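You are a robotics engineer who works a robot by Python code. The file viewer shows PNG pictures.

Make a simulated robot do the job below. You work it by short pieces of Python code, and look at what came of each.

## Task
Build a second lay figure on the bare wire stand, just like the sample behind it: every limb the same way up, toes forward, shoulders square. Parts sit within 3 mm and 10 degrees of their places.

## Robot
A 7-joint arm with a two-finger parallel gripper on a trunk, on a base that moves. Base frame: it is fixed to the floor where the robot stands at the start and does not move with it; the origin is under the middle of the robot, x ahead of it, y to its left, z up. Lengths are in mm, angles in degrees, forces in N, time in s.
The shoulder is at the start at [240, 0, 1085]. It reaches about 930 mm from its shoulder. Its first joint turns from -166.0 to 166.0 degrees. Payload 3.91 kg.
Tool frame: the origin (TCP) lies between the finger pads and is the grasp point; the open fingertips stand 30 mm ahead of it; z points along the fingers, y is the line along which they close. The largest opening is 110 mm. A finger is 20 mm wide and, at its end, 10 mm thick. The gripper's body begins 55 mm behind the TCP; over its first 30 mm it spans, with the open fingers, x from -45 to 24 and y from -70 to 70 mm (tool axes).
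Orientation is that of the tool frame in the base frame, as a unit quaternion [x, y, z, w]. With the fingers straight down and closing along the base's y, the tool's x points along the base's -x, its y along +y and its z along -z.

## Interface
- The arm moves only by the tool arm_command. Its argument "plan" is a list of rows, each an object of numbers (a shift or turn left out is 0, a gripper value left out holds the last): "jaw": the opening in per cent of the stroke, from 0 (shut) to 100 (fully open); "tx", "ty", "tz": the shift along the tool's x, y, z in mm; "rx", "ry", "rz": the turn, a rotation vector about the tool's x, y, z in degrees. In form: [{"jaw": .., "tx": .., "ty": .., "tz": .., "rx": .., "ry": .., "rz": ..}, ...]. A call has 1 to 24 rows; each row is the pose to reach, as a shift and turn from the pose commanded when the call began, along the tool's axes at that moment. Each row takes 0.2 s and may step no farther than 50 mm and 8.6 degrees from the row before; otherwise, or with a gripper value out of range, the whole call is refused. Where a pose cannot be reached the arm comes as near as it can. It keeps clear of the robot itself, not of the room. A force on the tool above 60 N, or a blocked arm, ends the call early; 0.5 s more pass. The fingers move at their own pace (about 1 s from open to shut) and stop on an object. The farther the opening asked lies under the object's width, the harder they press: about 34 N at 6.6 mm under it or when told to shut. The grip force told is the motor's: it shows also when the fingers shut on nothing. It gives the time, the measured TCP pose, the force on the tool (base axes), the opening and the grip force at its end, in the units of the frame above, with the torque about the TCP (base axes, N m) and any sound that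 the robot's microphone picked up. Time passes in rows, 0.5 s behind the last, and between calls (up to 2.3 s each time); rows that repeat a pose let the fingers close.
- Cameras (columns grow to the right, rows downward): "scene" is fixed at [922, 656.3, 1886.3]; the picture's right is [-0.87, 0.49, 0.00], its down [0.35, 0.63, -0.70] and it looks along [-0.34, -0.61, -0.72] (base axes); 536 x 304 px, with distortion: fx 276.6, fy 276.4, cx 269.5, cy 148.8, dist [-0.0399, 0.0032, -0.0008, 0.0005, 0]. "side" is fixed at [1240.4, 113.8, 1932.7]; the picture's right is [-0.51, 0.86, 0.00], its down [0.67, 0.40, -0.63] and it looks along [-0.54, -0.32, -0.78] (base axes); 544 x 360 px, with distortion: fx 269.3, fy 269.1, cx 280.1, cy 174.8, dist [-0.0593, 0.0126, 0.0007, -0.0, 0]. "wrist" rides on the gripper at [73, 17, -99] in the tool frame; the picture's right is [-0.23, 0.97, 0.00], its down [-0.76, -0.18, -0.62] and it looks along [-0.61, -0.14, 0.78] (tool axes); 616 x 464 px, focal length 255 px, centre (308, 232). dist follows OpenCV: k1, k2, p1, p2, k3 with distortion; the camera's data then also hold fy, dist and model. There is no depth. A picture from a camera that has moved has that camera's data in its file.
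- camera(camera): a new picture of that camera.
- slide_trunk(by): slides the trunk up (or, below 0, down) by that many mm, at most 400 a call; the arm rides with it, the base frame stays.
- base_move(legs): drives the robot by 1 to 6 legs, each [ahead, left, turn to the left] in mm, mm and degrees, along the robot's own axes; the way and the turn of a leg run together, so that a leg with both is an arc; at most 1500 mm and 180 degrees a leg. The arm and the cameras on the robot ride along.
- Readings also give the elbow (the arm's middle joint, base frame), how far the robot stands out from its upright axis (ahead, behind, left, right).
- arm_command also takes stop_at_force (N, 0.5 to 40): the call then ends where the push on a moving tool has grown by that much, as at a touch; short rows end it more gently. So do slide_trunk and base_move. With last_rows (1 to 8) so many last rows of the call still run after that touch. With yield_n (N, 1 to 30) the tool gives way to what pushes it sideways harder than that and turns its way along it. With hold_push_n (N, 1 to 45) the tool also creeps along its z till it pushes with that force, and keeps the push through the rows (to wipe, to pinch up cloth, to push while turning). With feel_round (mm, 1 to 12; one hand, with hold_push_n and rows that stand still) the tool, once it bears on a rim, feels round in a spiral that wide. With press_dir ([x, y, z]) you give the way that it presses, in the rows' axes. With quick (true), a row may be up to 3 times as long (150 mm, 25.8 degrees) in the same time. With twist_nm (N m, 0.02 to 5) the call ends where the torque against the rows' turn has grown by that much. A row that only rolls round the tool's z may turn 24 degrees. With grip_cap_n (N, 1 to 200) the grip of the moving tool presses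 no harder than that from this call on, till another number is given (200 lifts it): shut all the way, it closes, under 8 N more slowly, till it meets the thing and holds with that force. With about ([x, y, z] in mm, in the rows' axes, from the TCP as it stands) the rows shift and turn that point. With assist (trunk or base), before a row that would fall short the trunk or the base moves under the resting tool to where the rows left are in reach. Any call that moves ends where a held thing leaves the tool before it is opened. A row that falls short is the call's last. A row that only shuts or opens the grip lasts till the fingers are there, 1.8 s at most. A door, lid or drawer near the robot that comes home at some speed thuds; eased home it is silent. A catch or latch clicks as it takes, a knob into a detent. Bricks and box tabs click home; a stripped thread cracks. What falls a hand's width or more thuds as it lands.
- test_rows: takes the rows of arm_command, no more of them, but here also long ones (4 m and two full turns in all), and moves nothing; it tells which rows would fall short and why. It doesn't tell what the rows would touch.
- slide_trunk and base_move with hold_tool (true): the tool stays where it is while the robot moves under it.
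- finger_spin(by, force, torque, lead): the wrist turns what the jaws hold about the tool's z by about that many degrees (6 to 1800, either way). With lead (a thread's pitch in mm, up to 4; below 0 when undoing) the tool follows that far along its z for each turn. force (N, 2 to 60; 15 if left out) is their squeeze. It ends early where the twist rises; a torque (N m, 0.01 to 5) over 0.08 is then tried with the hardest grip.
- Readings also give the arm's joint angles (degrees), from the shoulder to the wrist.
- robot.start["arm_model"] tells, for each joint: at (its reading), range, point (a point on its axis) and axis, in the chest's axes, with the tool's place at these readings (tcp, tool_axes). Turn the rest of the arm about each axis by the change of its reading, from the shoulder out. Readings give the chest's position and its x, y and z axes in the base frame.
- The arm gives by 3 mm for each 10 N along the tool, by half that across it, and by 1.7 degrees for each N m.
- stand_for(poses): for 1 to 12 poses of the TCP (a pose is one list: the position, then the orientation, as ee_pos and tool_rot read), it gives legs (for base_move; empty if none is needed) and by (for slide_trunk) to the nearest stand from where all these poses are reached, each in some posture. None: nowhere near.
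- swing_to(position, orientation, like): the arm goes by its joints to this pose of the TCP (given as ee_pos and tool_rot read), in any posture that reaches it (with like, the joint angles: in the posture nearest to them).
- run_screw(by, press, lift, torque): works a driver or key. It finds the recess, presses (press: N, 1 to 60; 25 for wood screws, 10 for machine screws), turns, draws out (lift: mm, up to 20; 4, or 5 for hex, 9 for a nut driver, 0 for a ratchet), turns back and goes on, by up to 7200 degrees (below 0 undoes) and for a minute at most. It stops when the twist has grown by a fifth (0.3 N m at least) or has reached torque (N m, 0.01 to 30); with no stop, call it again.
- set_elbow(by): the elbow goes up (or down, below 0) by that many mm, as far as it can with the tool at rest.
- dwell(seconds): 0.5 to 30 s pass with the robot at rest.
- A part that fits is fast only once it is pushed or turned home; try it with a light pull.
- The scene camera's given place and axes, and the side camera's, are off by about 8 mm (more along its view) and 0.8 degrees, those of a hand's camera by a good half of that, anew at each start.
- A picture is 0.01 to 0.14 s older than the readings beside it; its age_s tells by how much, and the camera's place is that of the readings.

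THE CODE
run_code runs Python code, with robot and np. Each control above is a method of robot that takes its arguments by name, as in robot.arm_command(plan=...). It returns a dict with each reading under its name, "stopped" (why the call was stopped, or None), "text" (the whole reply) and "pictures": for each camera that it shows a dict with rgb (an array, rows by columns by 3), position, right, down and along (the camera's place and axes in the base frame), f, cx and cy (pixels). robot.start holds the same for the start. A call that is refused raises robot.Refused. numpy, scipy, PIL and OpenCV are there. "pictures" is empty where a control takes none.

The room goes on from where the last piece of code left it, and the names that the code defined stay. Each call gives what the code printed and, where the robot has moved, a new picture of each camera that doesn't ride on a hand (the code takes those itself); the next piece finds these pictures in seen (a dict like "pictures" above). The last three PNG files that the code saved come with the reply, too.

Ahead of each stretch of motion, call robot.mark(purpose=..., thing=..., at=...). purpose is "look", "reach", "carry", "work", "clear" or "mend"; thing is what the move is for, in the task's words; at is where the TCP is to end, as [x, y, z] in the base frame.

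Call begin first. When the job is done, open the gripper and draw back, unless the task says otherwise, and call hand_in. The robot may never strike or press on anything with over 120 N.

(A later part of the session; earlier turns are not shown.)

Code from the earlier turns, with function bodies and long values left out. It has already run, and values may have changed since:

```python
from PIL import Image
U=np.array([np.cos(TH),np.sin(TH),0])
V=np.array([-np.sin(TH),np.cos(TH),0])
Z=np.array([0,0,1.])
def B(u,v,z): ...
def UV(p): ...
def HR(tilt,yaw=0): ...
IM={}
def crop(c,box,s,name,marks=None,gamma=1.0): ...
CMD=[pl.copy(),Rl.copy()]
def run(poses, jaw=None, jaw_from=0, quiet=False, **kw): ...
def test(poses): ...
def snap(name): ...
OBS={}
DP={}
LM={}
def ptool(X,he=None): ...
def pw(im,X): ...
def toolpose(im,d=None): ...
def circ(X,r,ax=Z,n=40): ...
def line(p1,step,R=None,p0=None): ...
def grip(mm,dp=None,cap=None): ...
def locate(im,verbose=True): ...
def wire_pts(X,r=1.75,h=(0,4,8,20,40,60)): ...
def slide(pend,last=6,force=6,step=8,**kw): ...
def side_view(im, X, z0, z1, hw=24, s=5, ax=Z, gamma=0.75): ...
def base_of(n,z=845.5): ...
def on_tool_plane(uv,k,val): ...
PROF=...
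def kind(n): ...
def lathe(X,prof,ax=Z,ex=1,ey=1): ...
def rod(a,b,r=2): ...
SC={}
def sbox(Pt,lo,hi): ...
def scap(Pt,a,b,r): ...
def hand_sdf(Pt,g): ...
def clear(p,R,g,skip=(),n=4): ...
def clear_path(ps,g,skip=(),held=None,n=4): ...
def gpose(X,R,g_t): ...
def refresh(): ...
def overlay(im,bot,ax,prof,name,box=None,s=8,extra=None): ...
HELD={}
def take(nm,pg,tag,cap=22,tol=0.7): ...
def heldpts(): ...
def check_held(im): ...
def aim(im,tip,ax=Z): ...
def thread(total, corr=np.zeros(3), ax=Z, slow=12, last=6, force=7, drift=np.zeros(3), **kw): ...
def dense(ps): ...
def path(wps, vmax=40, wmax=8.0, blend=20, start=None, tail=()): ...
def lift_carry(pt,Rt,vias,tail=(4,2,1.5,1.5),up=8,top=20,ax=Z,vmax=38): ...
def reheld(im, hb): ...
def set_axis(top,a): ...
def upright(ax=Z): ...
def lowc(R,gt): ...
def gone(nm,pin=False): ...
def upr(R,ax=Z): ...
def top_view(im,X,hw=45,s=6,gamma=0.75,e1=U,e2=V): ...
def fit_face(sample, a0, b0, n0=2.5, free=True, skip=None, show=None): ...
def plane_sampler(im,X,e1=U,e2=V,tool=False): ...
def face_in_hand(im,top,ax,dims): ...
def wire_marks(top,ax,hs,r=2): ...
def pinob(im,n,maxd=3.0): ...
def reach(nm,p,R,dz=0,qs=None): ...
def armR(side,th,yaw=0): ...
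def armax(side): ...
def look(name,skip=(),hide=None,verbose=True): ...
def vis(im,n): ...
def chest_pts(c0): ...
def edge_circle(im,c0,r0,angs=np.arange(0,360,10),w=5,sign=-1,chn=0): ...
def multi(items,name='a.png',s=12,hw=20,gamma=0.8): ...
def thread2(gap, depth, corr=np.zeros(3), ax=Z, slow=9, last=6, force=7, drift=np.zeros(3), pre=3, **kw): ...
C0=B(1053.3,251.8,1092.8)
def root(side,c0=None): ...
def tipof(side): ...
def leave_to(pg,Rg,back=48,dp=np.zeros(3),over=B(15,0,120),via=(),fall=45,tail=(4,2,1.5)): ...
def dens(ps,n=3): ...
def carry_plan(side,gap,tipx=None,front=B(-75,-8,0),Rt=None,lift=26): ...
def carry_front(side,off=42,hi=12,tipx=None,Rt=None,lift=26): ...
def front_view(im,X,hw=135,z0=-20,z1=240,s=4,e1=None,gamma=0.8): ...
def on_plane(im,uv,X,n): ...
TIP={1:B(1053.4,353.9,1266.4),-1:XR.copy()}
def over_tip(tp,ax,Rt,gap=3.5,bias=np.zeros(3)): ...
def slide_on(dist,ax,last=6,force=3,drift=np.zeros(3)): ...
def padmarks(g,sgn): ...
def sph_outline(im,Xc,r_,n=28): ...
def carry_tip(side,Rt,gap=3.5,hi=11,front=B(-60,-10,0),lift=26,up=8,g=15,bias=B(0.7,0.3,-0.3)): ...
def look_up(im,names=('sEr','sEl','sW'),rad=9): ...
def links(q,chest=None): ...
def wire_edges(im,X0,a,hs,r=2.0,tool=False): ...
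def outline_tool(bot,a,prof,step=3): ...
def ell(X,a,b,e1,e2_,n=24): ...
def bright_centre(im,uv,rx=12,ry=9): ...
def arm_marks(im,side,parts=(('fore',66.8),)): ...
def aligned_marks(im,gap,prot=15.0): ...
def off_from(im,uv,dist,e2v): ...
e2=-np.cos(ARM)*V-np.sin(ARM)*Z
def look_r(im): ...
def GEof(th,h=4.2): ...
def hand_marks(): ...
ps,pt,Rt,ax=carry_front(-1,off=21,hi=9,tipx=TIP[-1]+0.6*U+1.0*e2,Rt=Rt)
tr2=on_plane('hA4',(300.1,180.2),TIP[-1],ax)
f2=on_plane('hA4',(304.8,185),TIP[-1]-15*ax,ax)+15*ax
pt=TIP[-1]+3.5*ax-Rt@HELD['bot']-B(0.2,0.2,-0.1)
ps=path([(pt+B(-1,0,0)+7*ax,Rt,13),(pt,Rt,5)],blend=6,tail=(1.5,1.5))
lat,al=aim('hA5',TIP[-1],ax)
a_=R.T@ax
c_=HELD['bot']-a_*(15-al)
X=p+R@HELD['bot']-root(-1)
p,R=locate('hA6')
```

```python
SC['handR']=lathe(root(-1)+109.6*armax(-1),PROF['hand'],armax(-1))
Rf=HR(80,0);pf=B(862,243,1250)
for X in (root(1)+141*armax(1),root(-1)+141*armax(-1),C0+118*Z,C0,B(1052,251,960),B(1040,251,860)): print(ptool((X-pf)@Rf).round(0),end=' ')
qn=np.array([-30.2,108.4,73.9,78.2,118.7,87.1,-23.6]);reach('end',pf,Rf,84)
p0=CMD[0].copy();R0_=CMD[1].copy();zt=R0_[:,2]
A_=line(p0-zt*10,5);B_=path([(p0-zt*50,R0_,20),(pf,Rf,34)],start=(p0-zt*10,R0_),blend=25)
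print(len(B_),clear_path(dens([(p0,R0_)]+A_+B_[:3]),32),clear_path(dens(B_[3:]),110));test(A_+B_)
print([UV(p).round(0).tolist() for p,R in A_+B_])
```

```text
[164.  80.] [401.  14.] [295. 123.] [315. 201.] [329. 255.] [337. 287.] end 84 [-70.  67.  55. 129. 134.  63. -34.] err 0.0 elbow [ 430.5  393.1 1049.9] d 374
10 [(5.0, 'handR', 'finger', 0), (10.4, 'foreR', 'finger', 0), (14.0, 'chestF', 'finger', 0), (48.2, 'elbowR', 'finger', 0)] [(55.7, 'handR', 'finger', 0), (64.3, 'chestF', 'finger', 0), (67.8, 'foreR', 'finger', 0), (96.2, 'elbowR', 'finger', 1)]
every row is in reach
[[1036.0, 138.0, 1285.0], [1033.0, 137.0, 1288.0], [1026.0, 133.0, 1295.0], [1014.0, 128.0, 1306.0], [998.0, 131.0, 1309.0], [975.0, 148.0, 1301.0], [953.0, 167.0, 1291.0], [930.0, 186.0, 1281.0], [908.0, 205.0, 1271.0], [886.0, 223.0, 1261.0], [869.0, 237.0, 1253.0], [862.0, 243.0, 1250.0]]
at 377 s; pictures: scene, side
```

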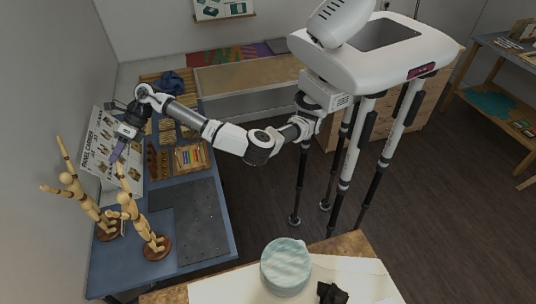

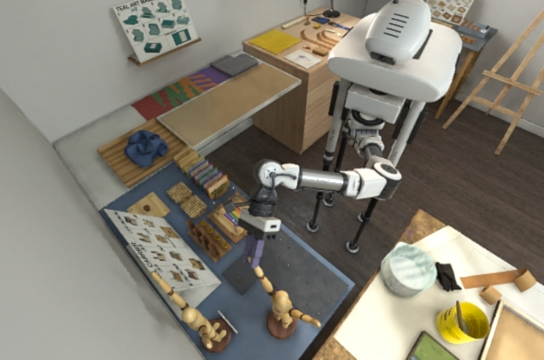

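```python
Rf=HR(82,0);pf=B(858,238,1248)
B_=path([(p0-zt*50,R0_,20),(pf,Rf,34)],start=(p0-zt*10,R0_),blend=25)
robot.mark(purpose='clear',thing='right hand; the figure is complete',at=pf.round(0).tolist())
grip(32)
r=run(A_+B_,jaw=110,jaw_from=len(A_)+3)
snap('end')
crop(IM['end'],(100,0,560,300),3,'b.png',gamma=0.8)
Image.fromarray(np.hstack([front_view('end',B(1053,251.5,1092.8),hw=130,z0=-170,z1=210,s=2.6),front_view('end',B(1243,110,1092.8),hw=130,z0=-170,z1=210,s=2.6)])).save('a.png')
```

```text
t 378.0 stop None uvz [1039.8  139.8 1284. ] F [-0.1  0.1  0.7] M [0.03, 0.0, 0.01] grip 32.0 0.0 q [-30.2 108.5  73.9  78.1 118.7  87.2 -23.5] elbow [ 627.2  265.6 1293.5] chest [259.3, -14.7, 1169.8]
    ['mean force: [0.03, 0.01, 0.14]', "joints allow a turn about the tool's z of: [200.0, -170.0]"]
t 380.9 stop None uvz [ 857.7  236.4 1249.3] F [ 0.1  0.  -0.3] M [0.02, -0.03, -0.02] grip 110.0 0.1 q [-74.2  72.   60.8 130.7 136.1  56.7 -40.7] elbow [ 409.   404.8 1074.1] chest [259.2, -14.7, 1169.8]
    ["joints allow a turn about the tool's z of: [120.0, -200.0]"]
   meas-cmd [-0.3 -1.6  1.3] [0.01, -0.17, -0.16]
at 381 s; pictures: scene, side, b.png, a.png
```

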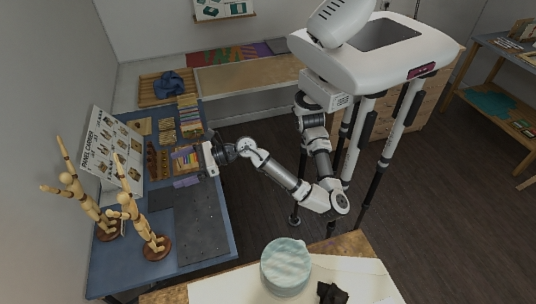

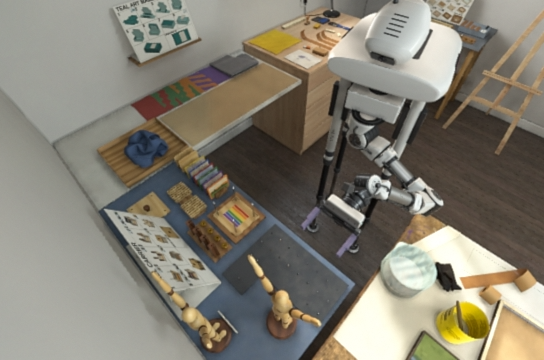

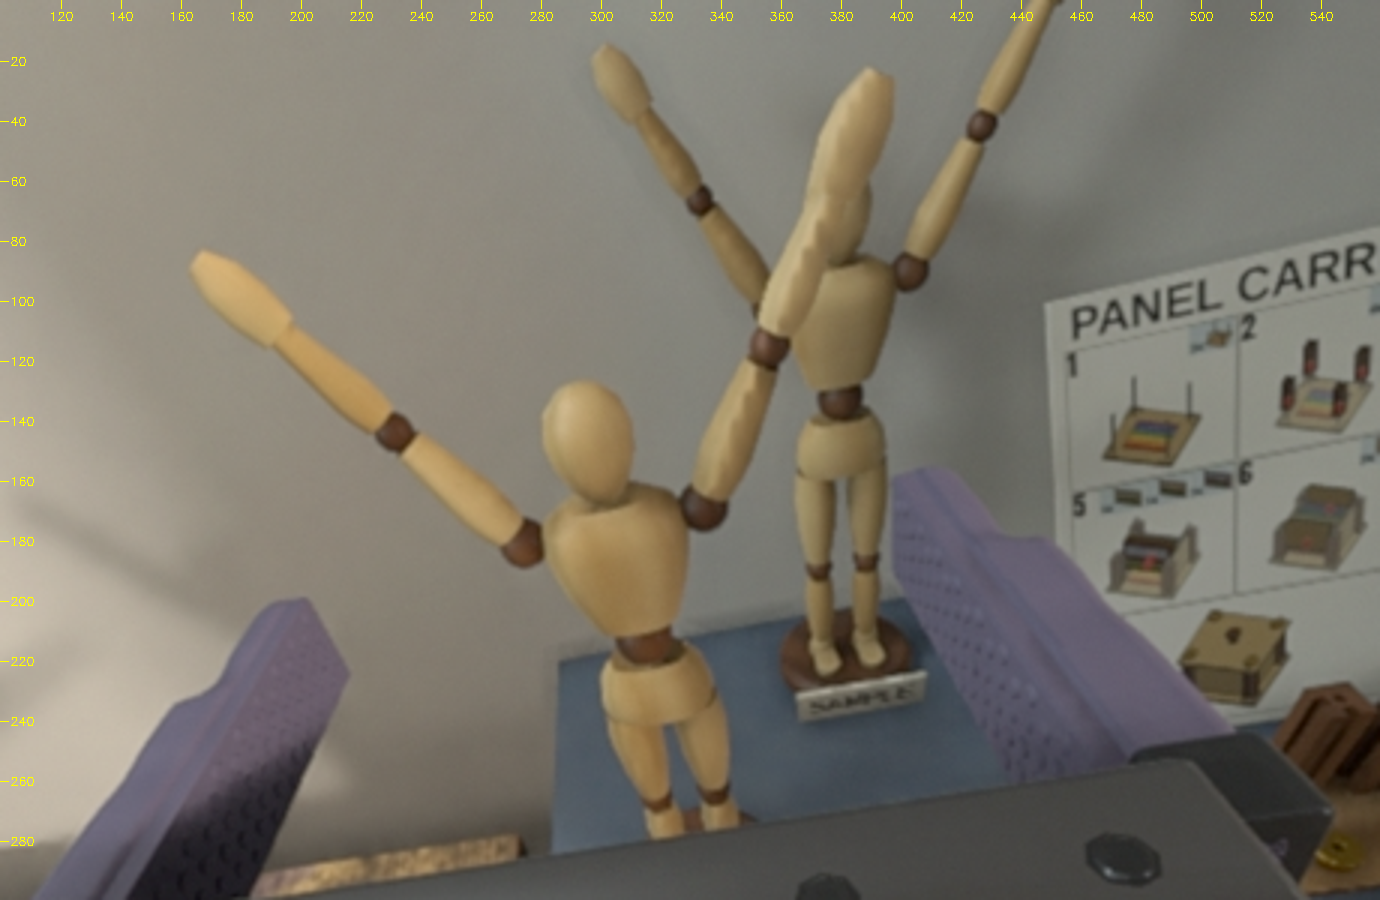

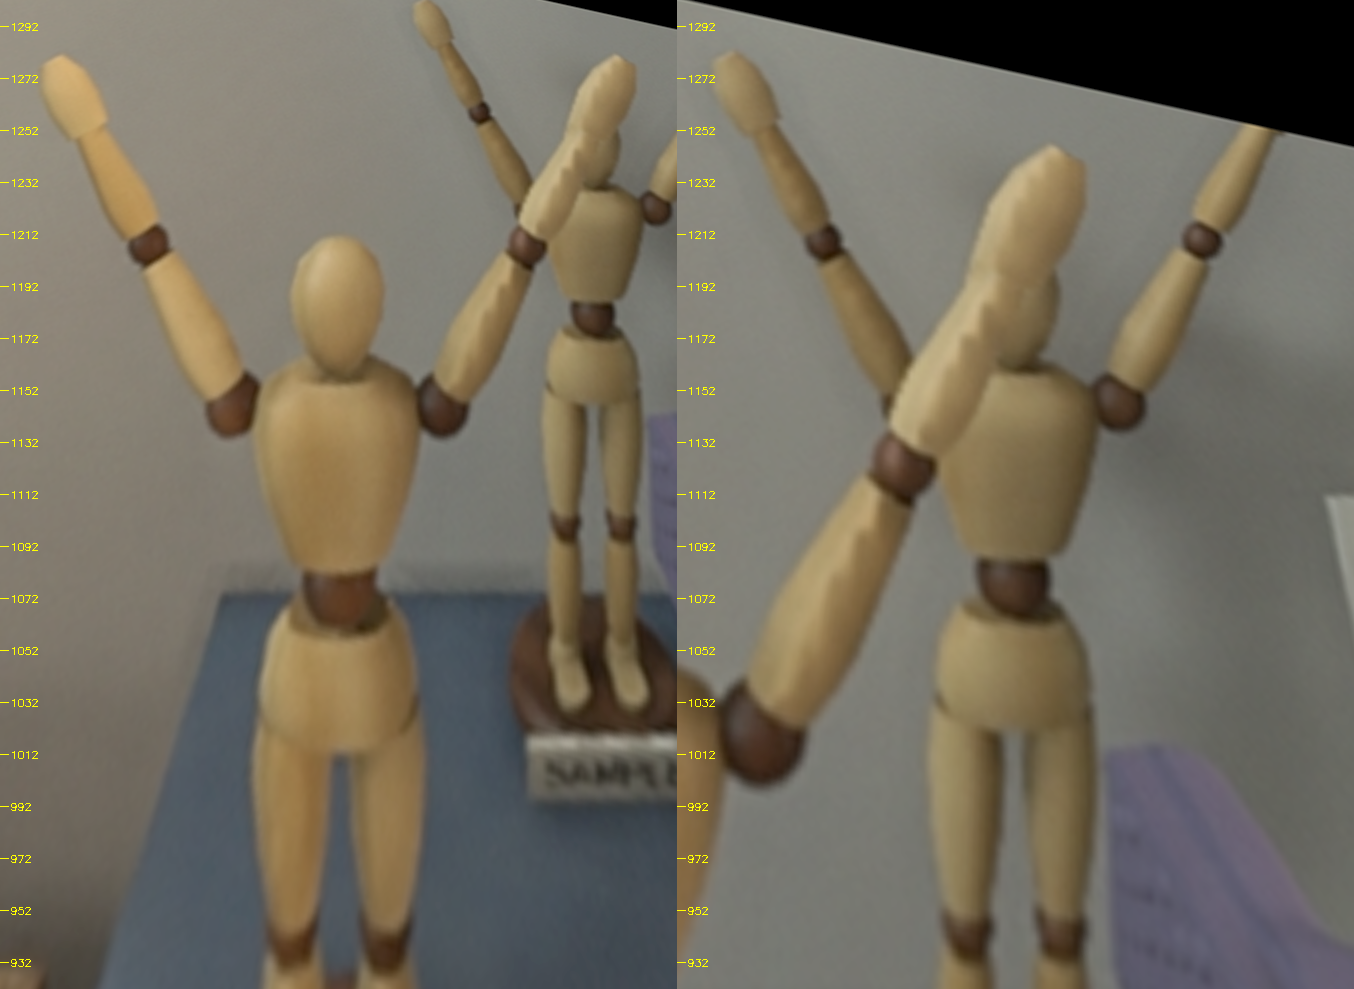

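```python
tiles=[top_view(im,B(1045,251,864),hw=50,s=4.4) for im in ('uA6','hA6','hB7')]+[top_view(im,B(1236,110,864),hw=50,s=4.4) for im in ('uA6','hA6','he5')]
Image.fromarray(np.vstack([np.hstack(tiles[:3]),np.hstack(tiles[3:])])).save('a.png')
for n,uv,X in (('left elbow',(231,144),root(1)+60.4*armax(1)),('right elbow',(356,115),root(-1)+60.4*armax(-1)),('left shoulder',(273.5,181),C0+40*V+55*Z),('right shoulder',(334,169),C0-40*V+55*Z),('left hand top',(165.5,86.5),root(1)+141*armax(1)),('right hand top',(393,24),root(-1)+141*armax(-1))):
    print(n,UV(on_plane('end',uv,X,U)-X).round(1))
s0=robot.start['pictures'];rows=[]
for k in ('scene','side'):
    a0=s0[k]['rgb'];a1=seen[k]['rgb'];rows.append(np.hstack([a0[:,:536],a1[:,:536]]))
Image.fromarray(np.vstack(rows)).resize((1072*5//4,664*5//4),Image.BICUBIC).save('b.png')
```

```text
left elbow [-0.   0.5 -0.4]
right elbow [ 0.  -0.6 -0.4]
left shoulder [ 0.   0.8 -0.6]
right shoulder [ 0.   0.1 -1.5]
left hand top [ 0.  -0.7 -0.6]
right hand top [-0.  -0.6 -0.3]
at 381 s; pictures: a.png, b.png
```

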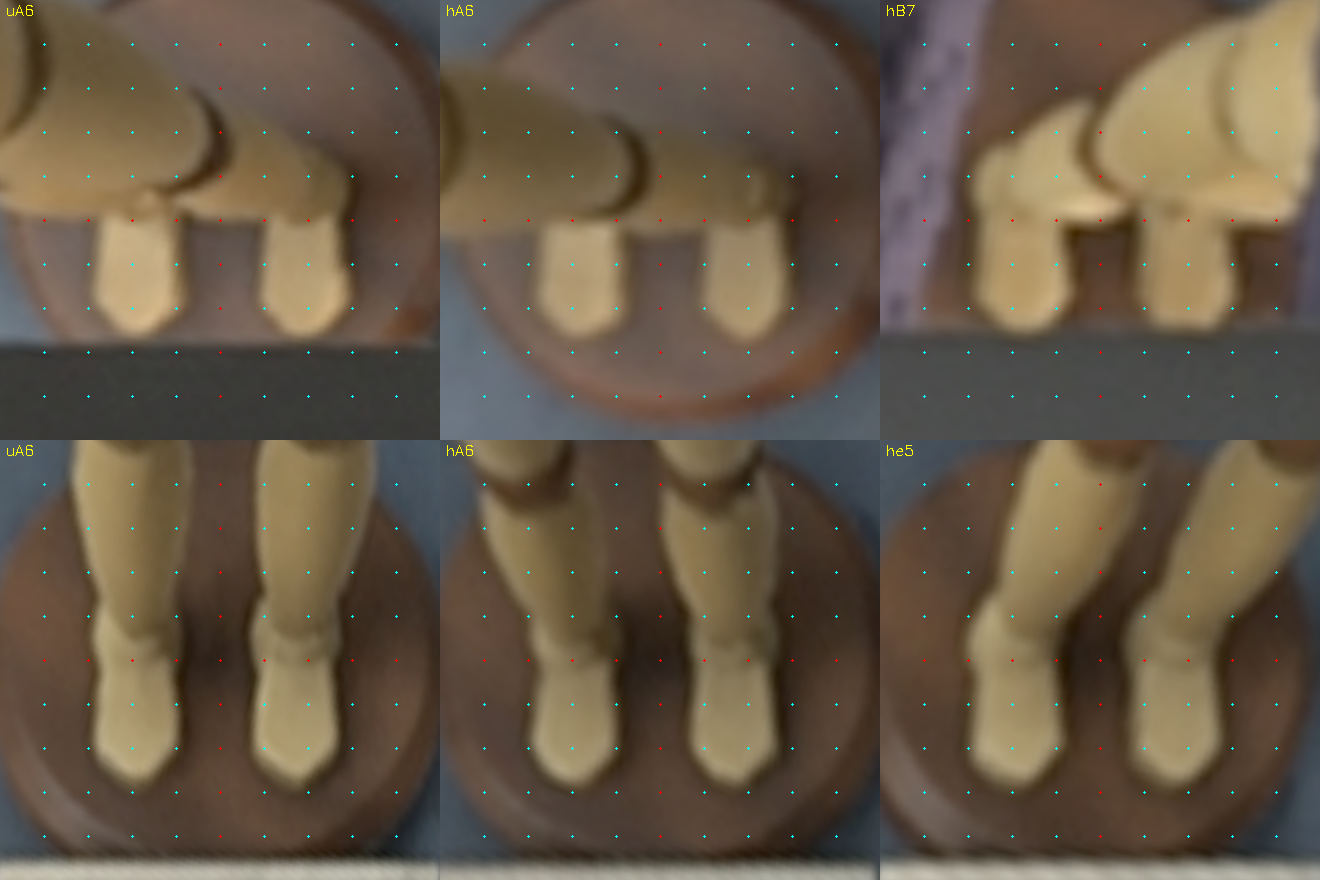

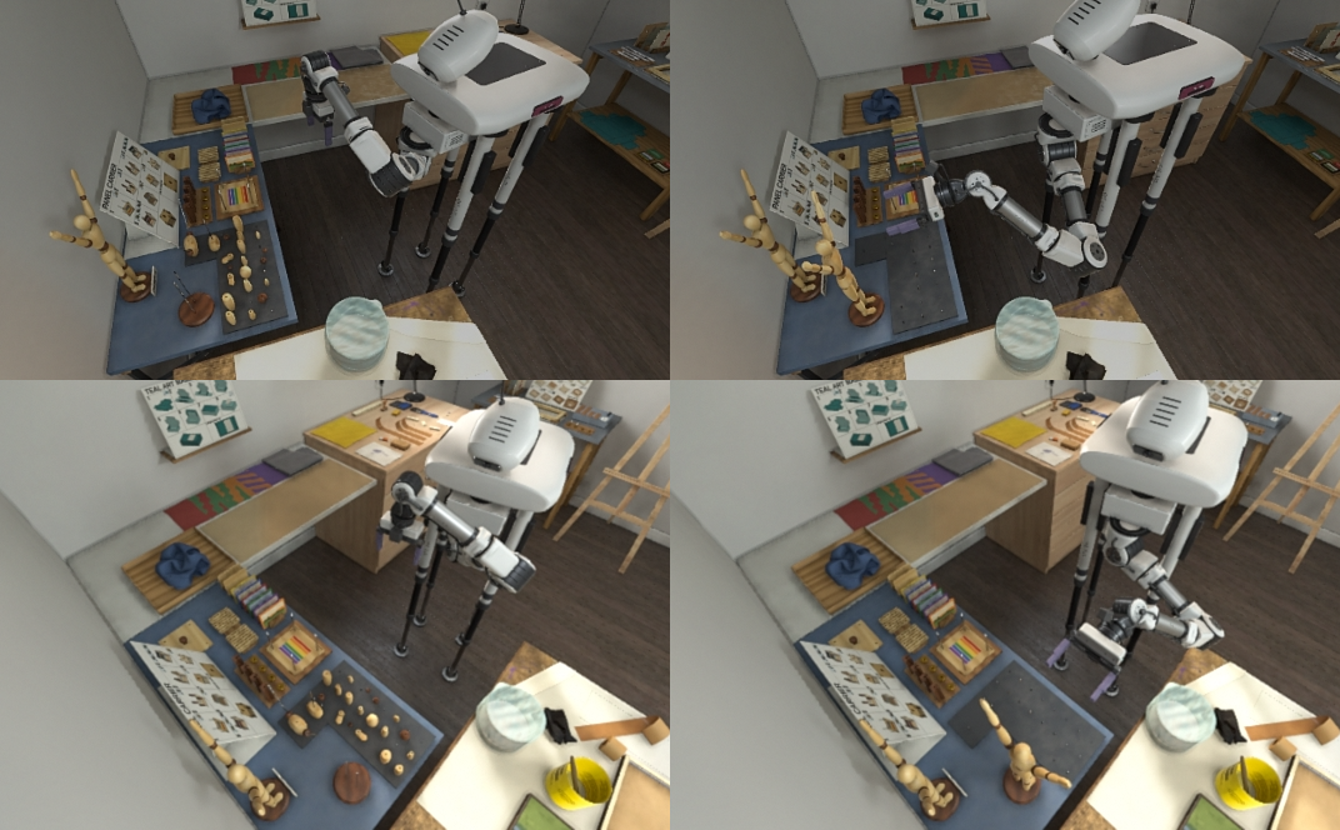

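Request:
hand_in()

```text
Handed in.
```

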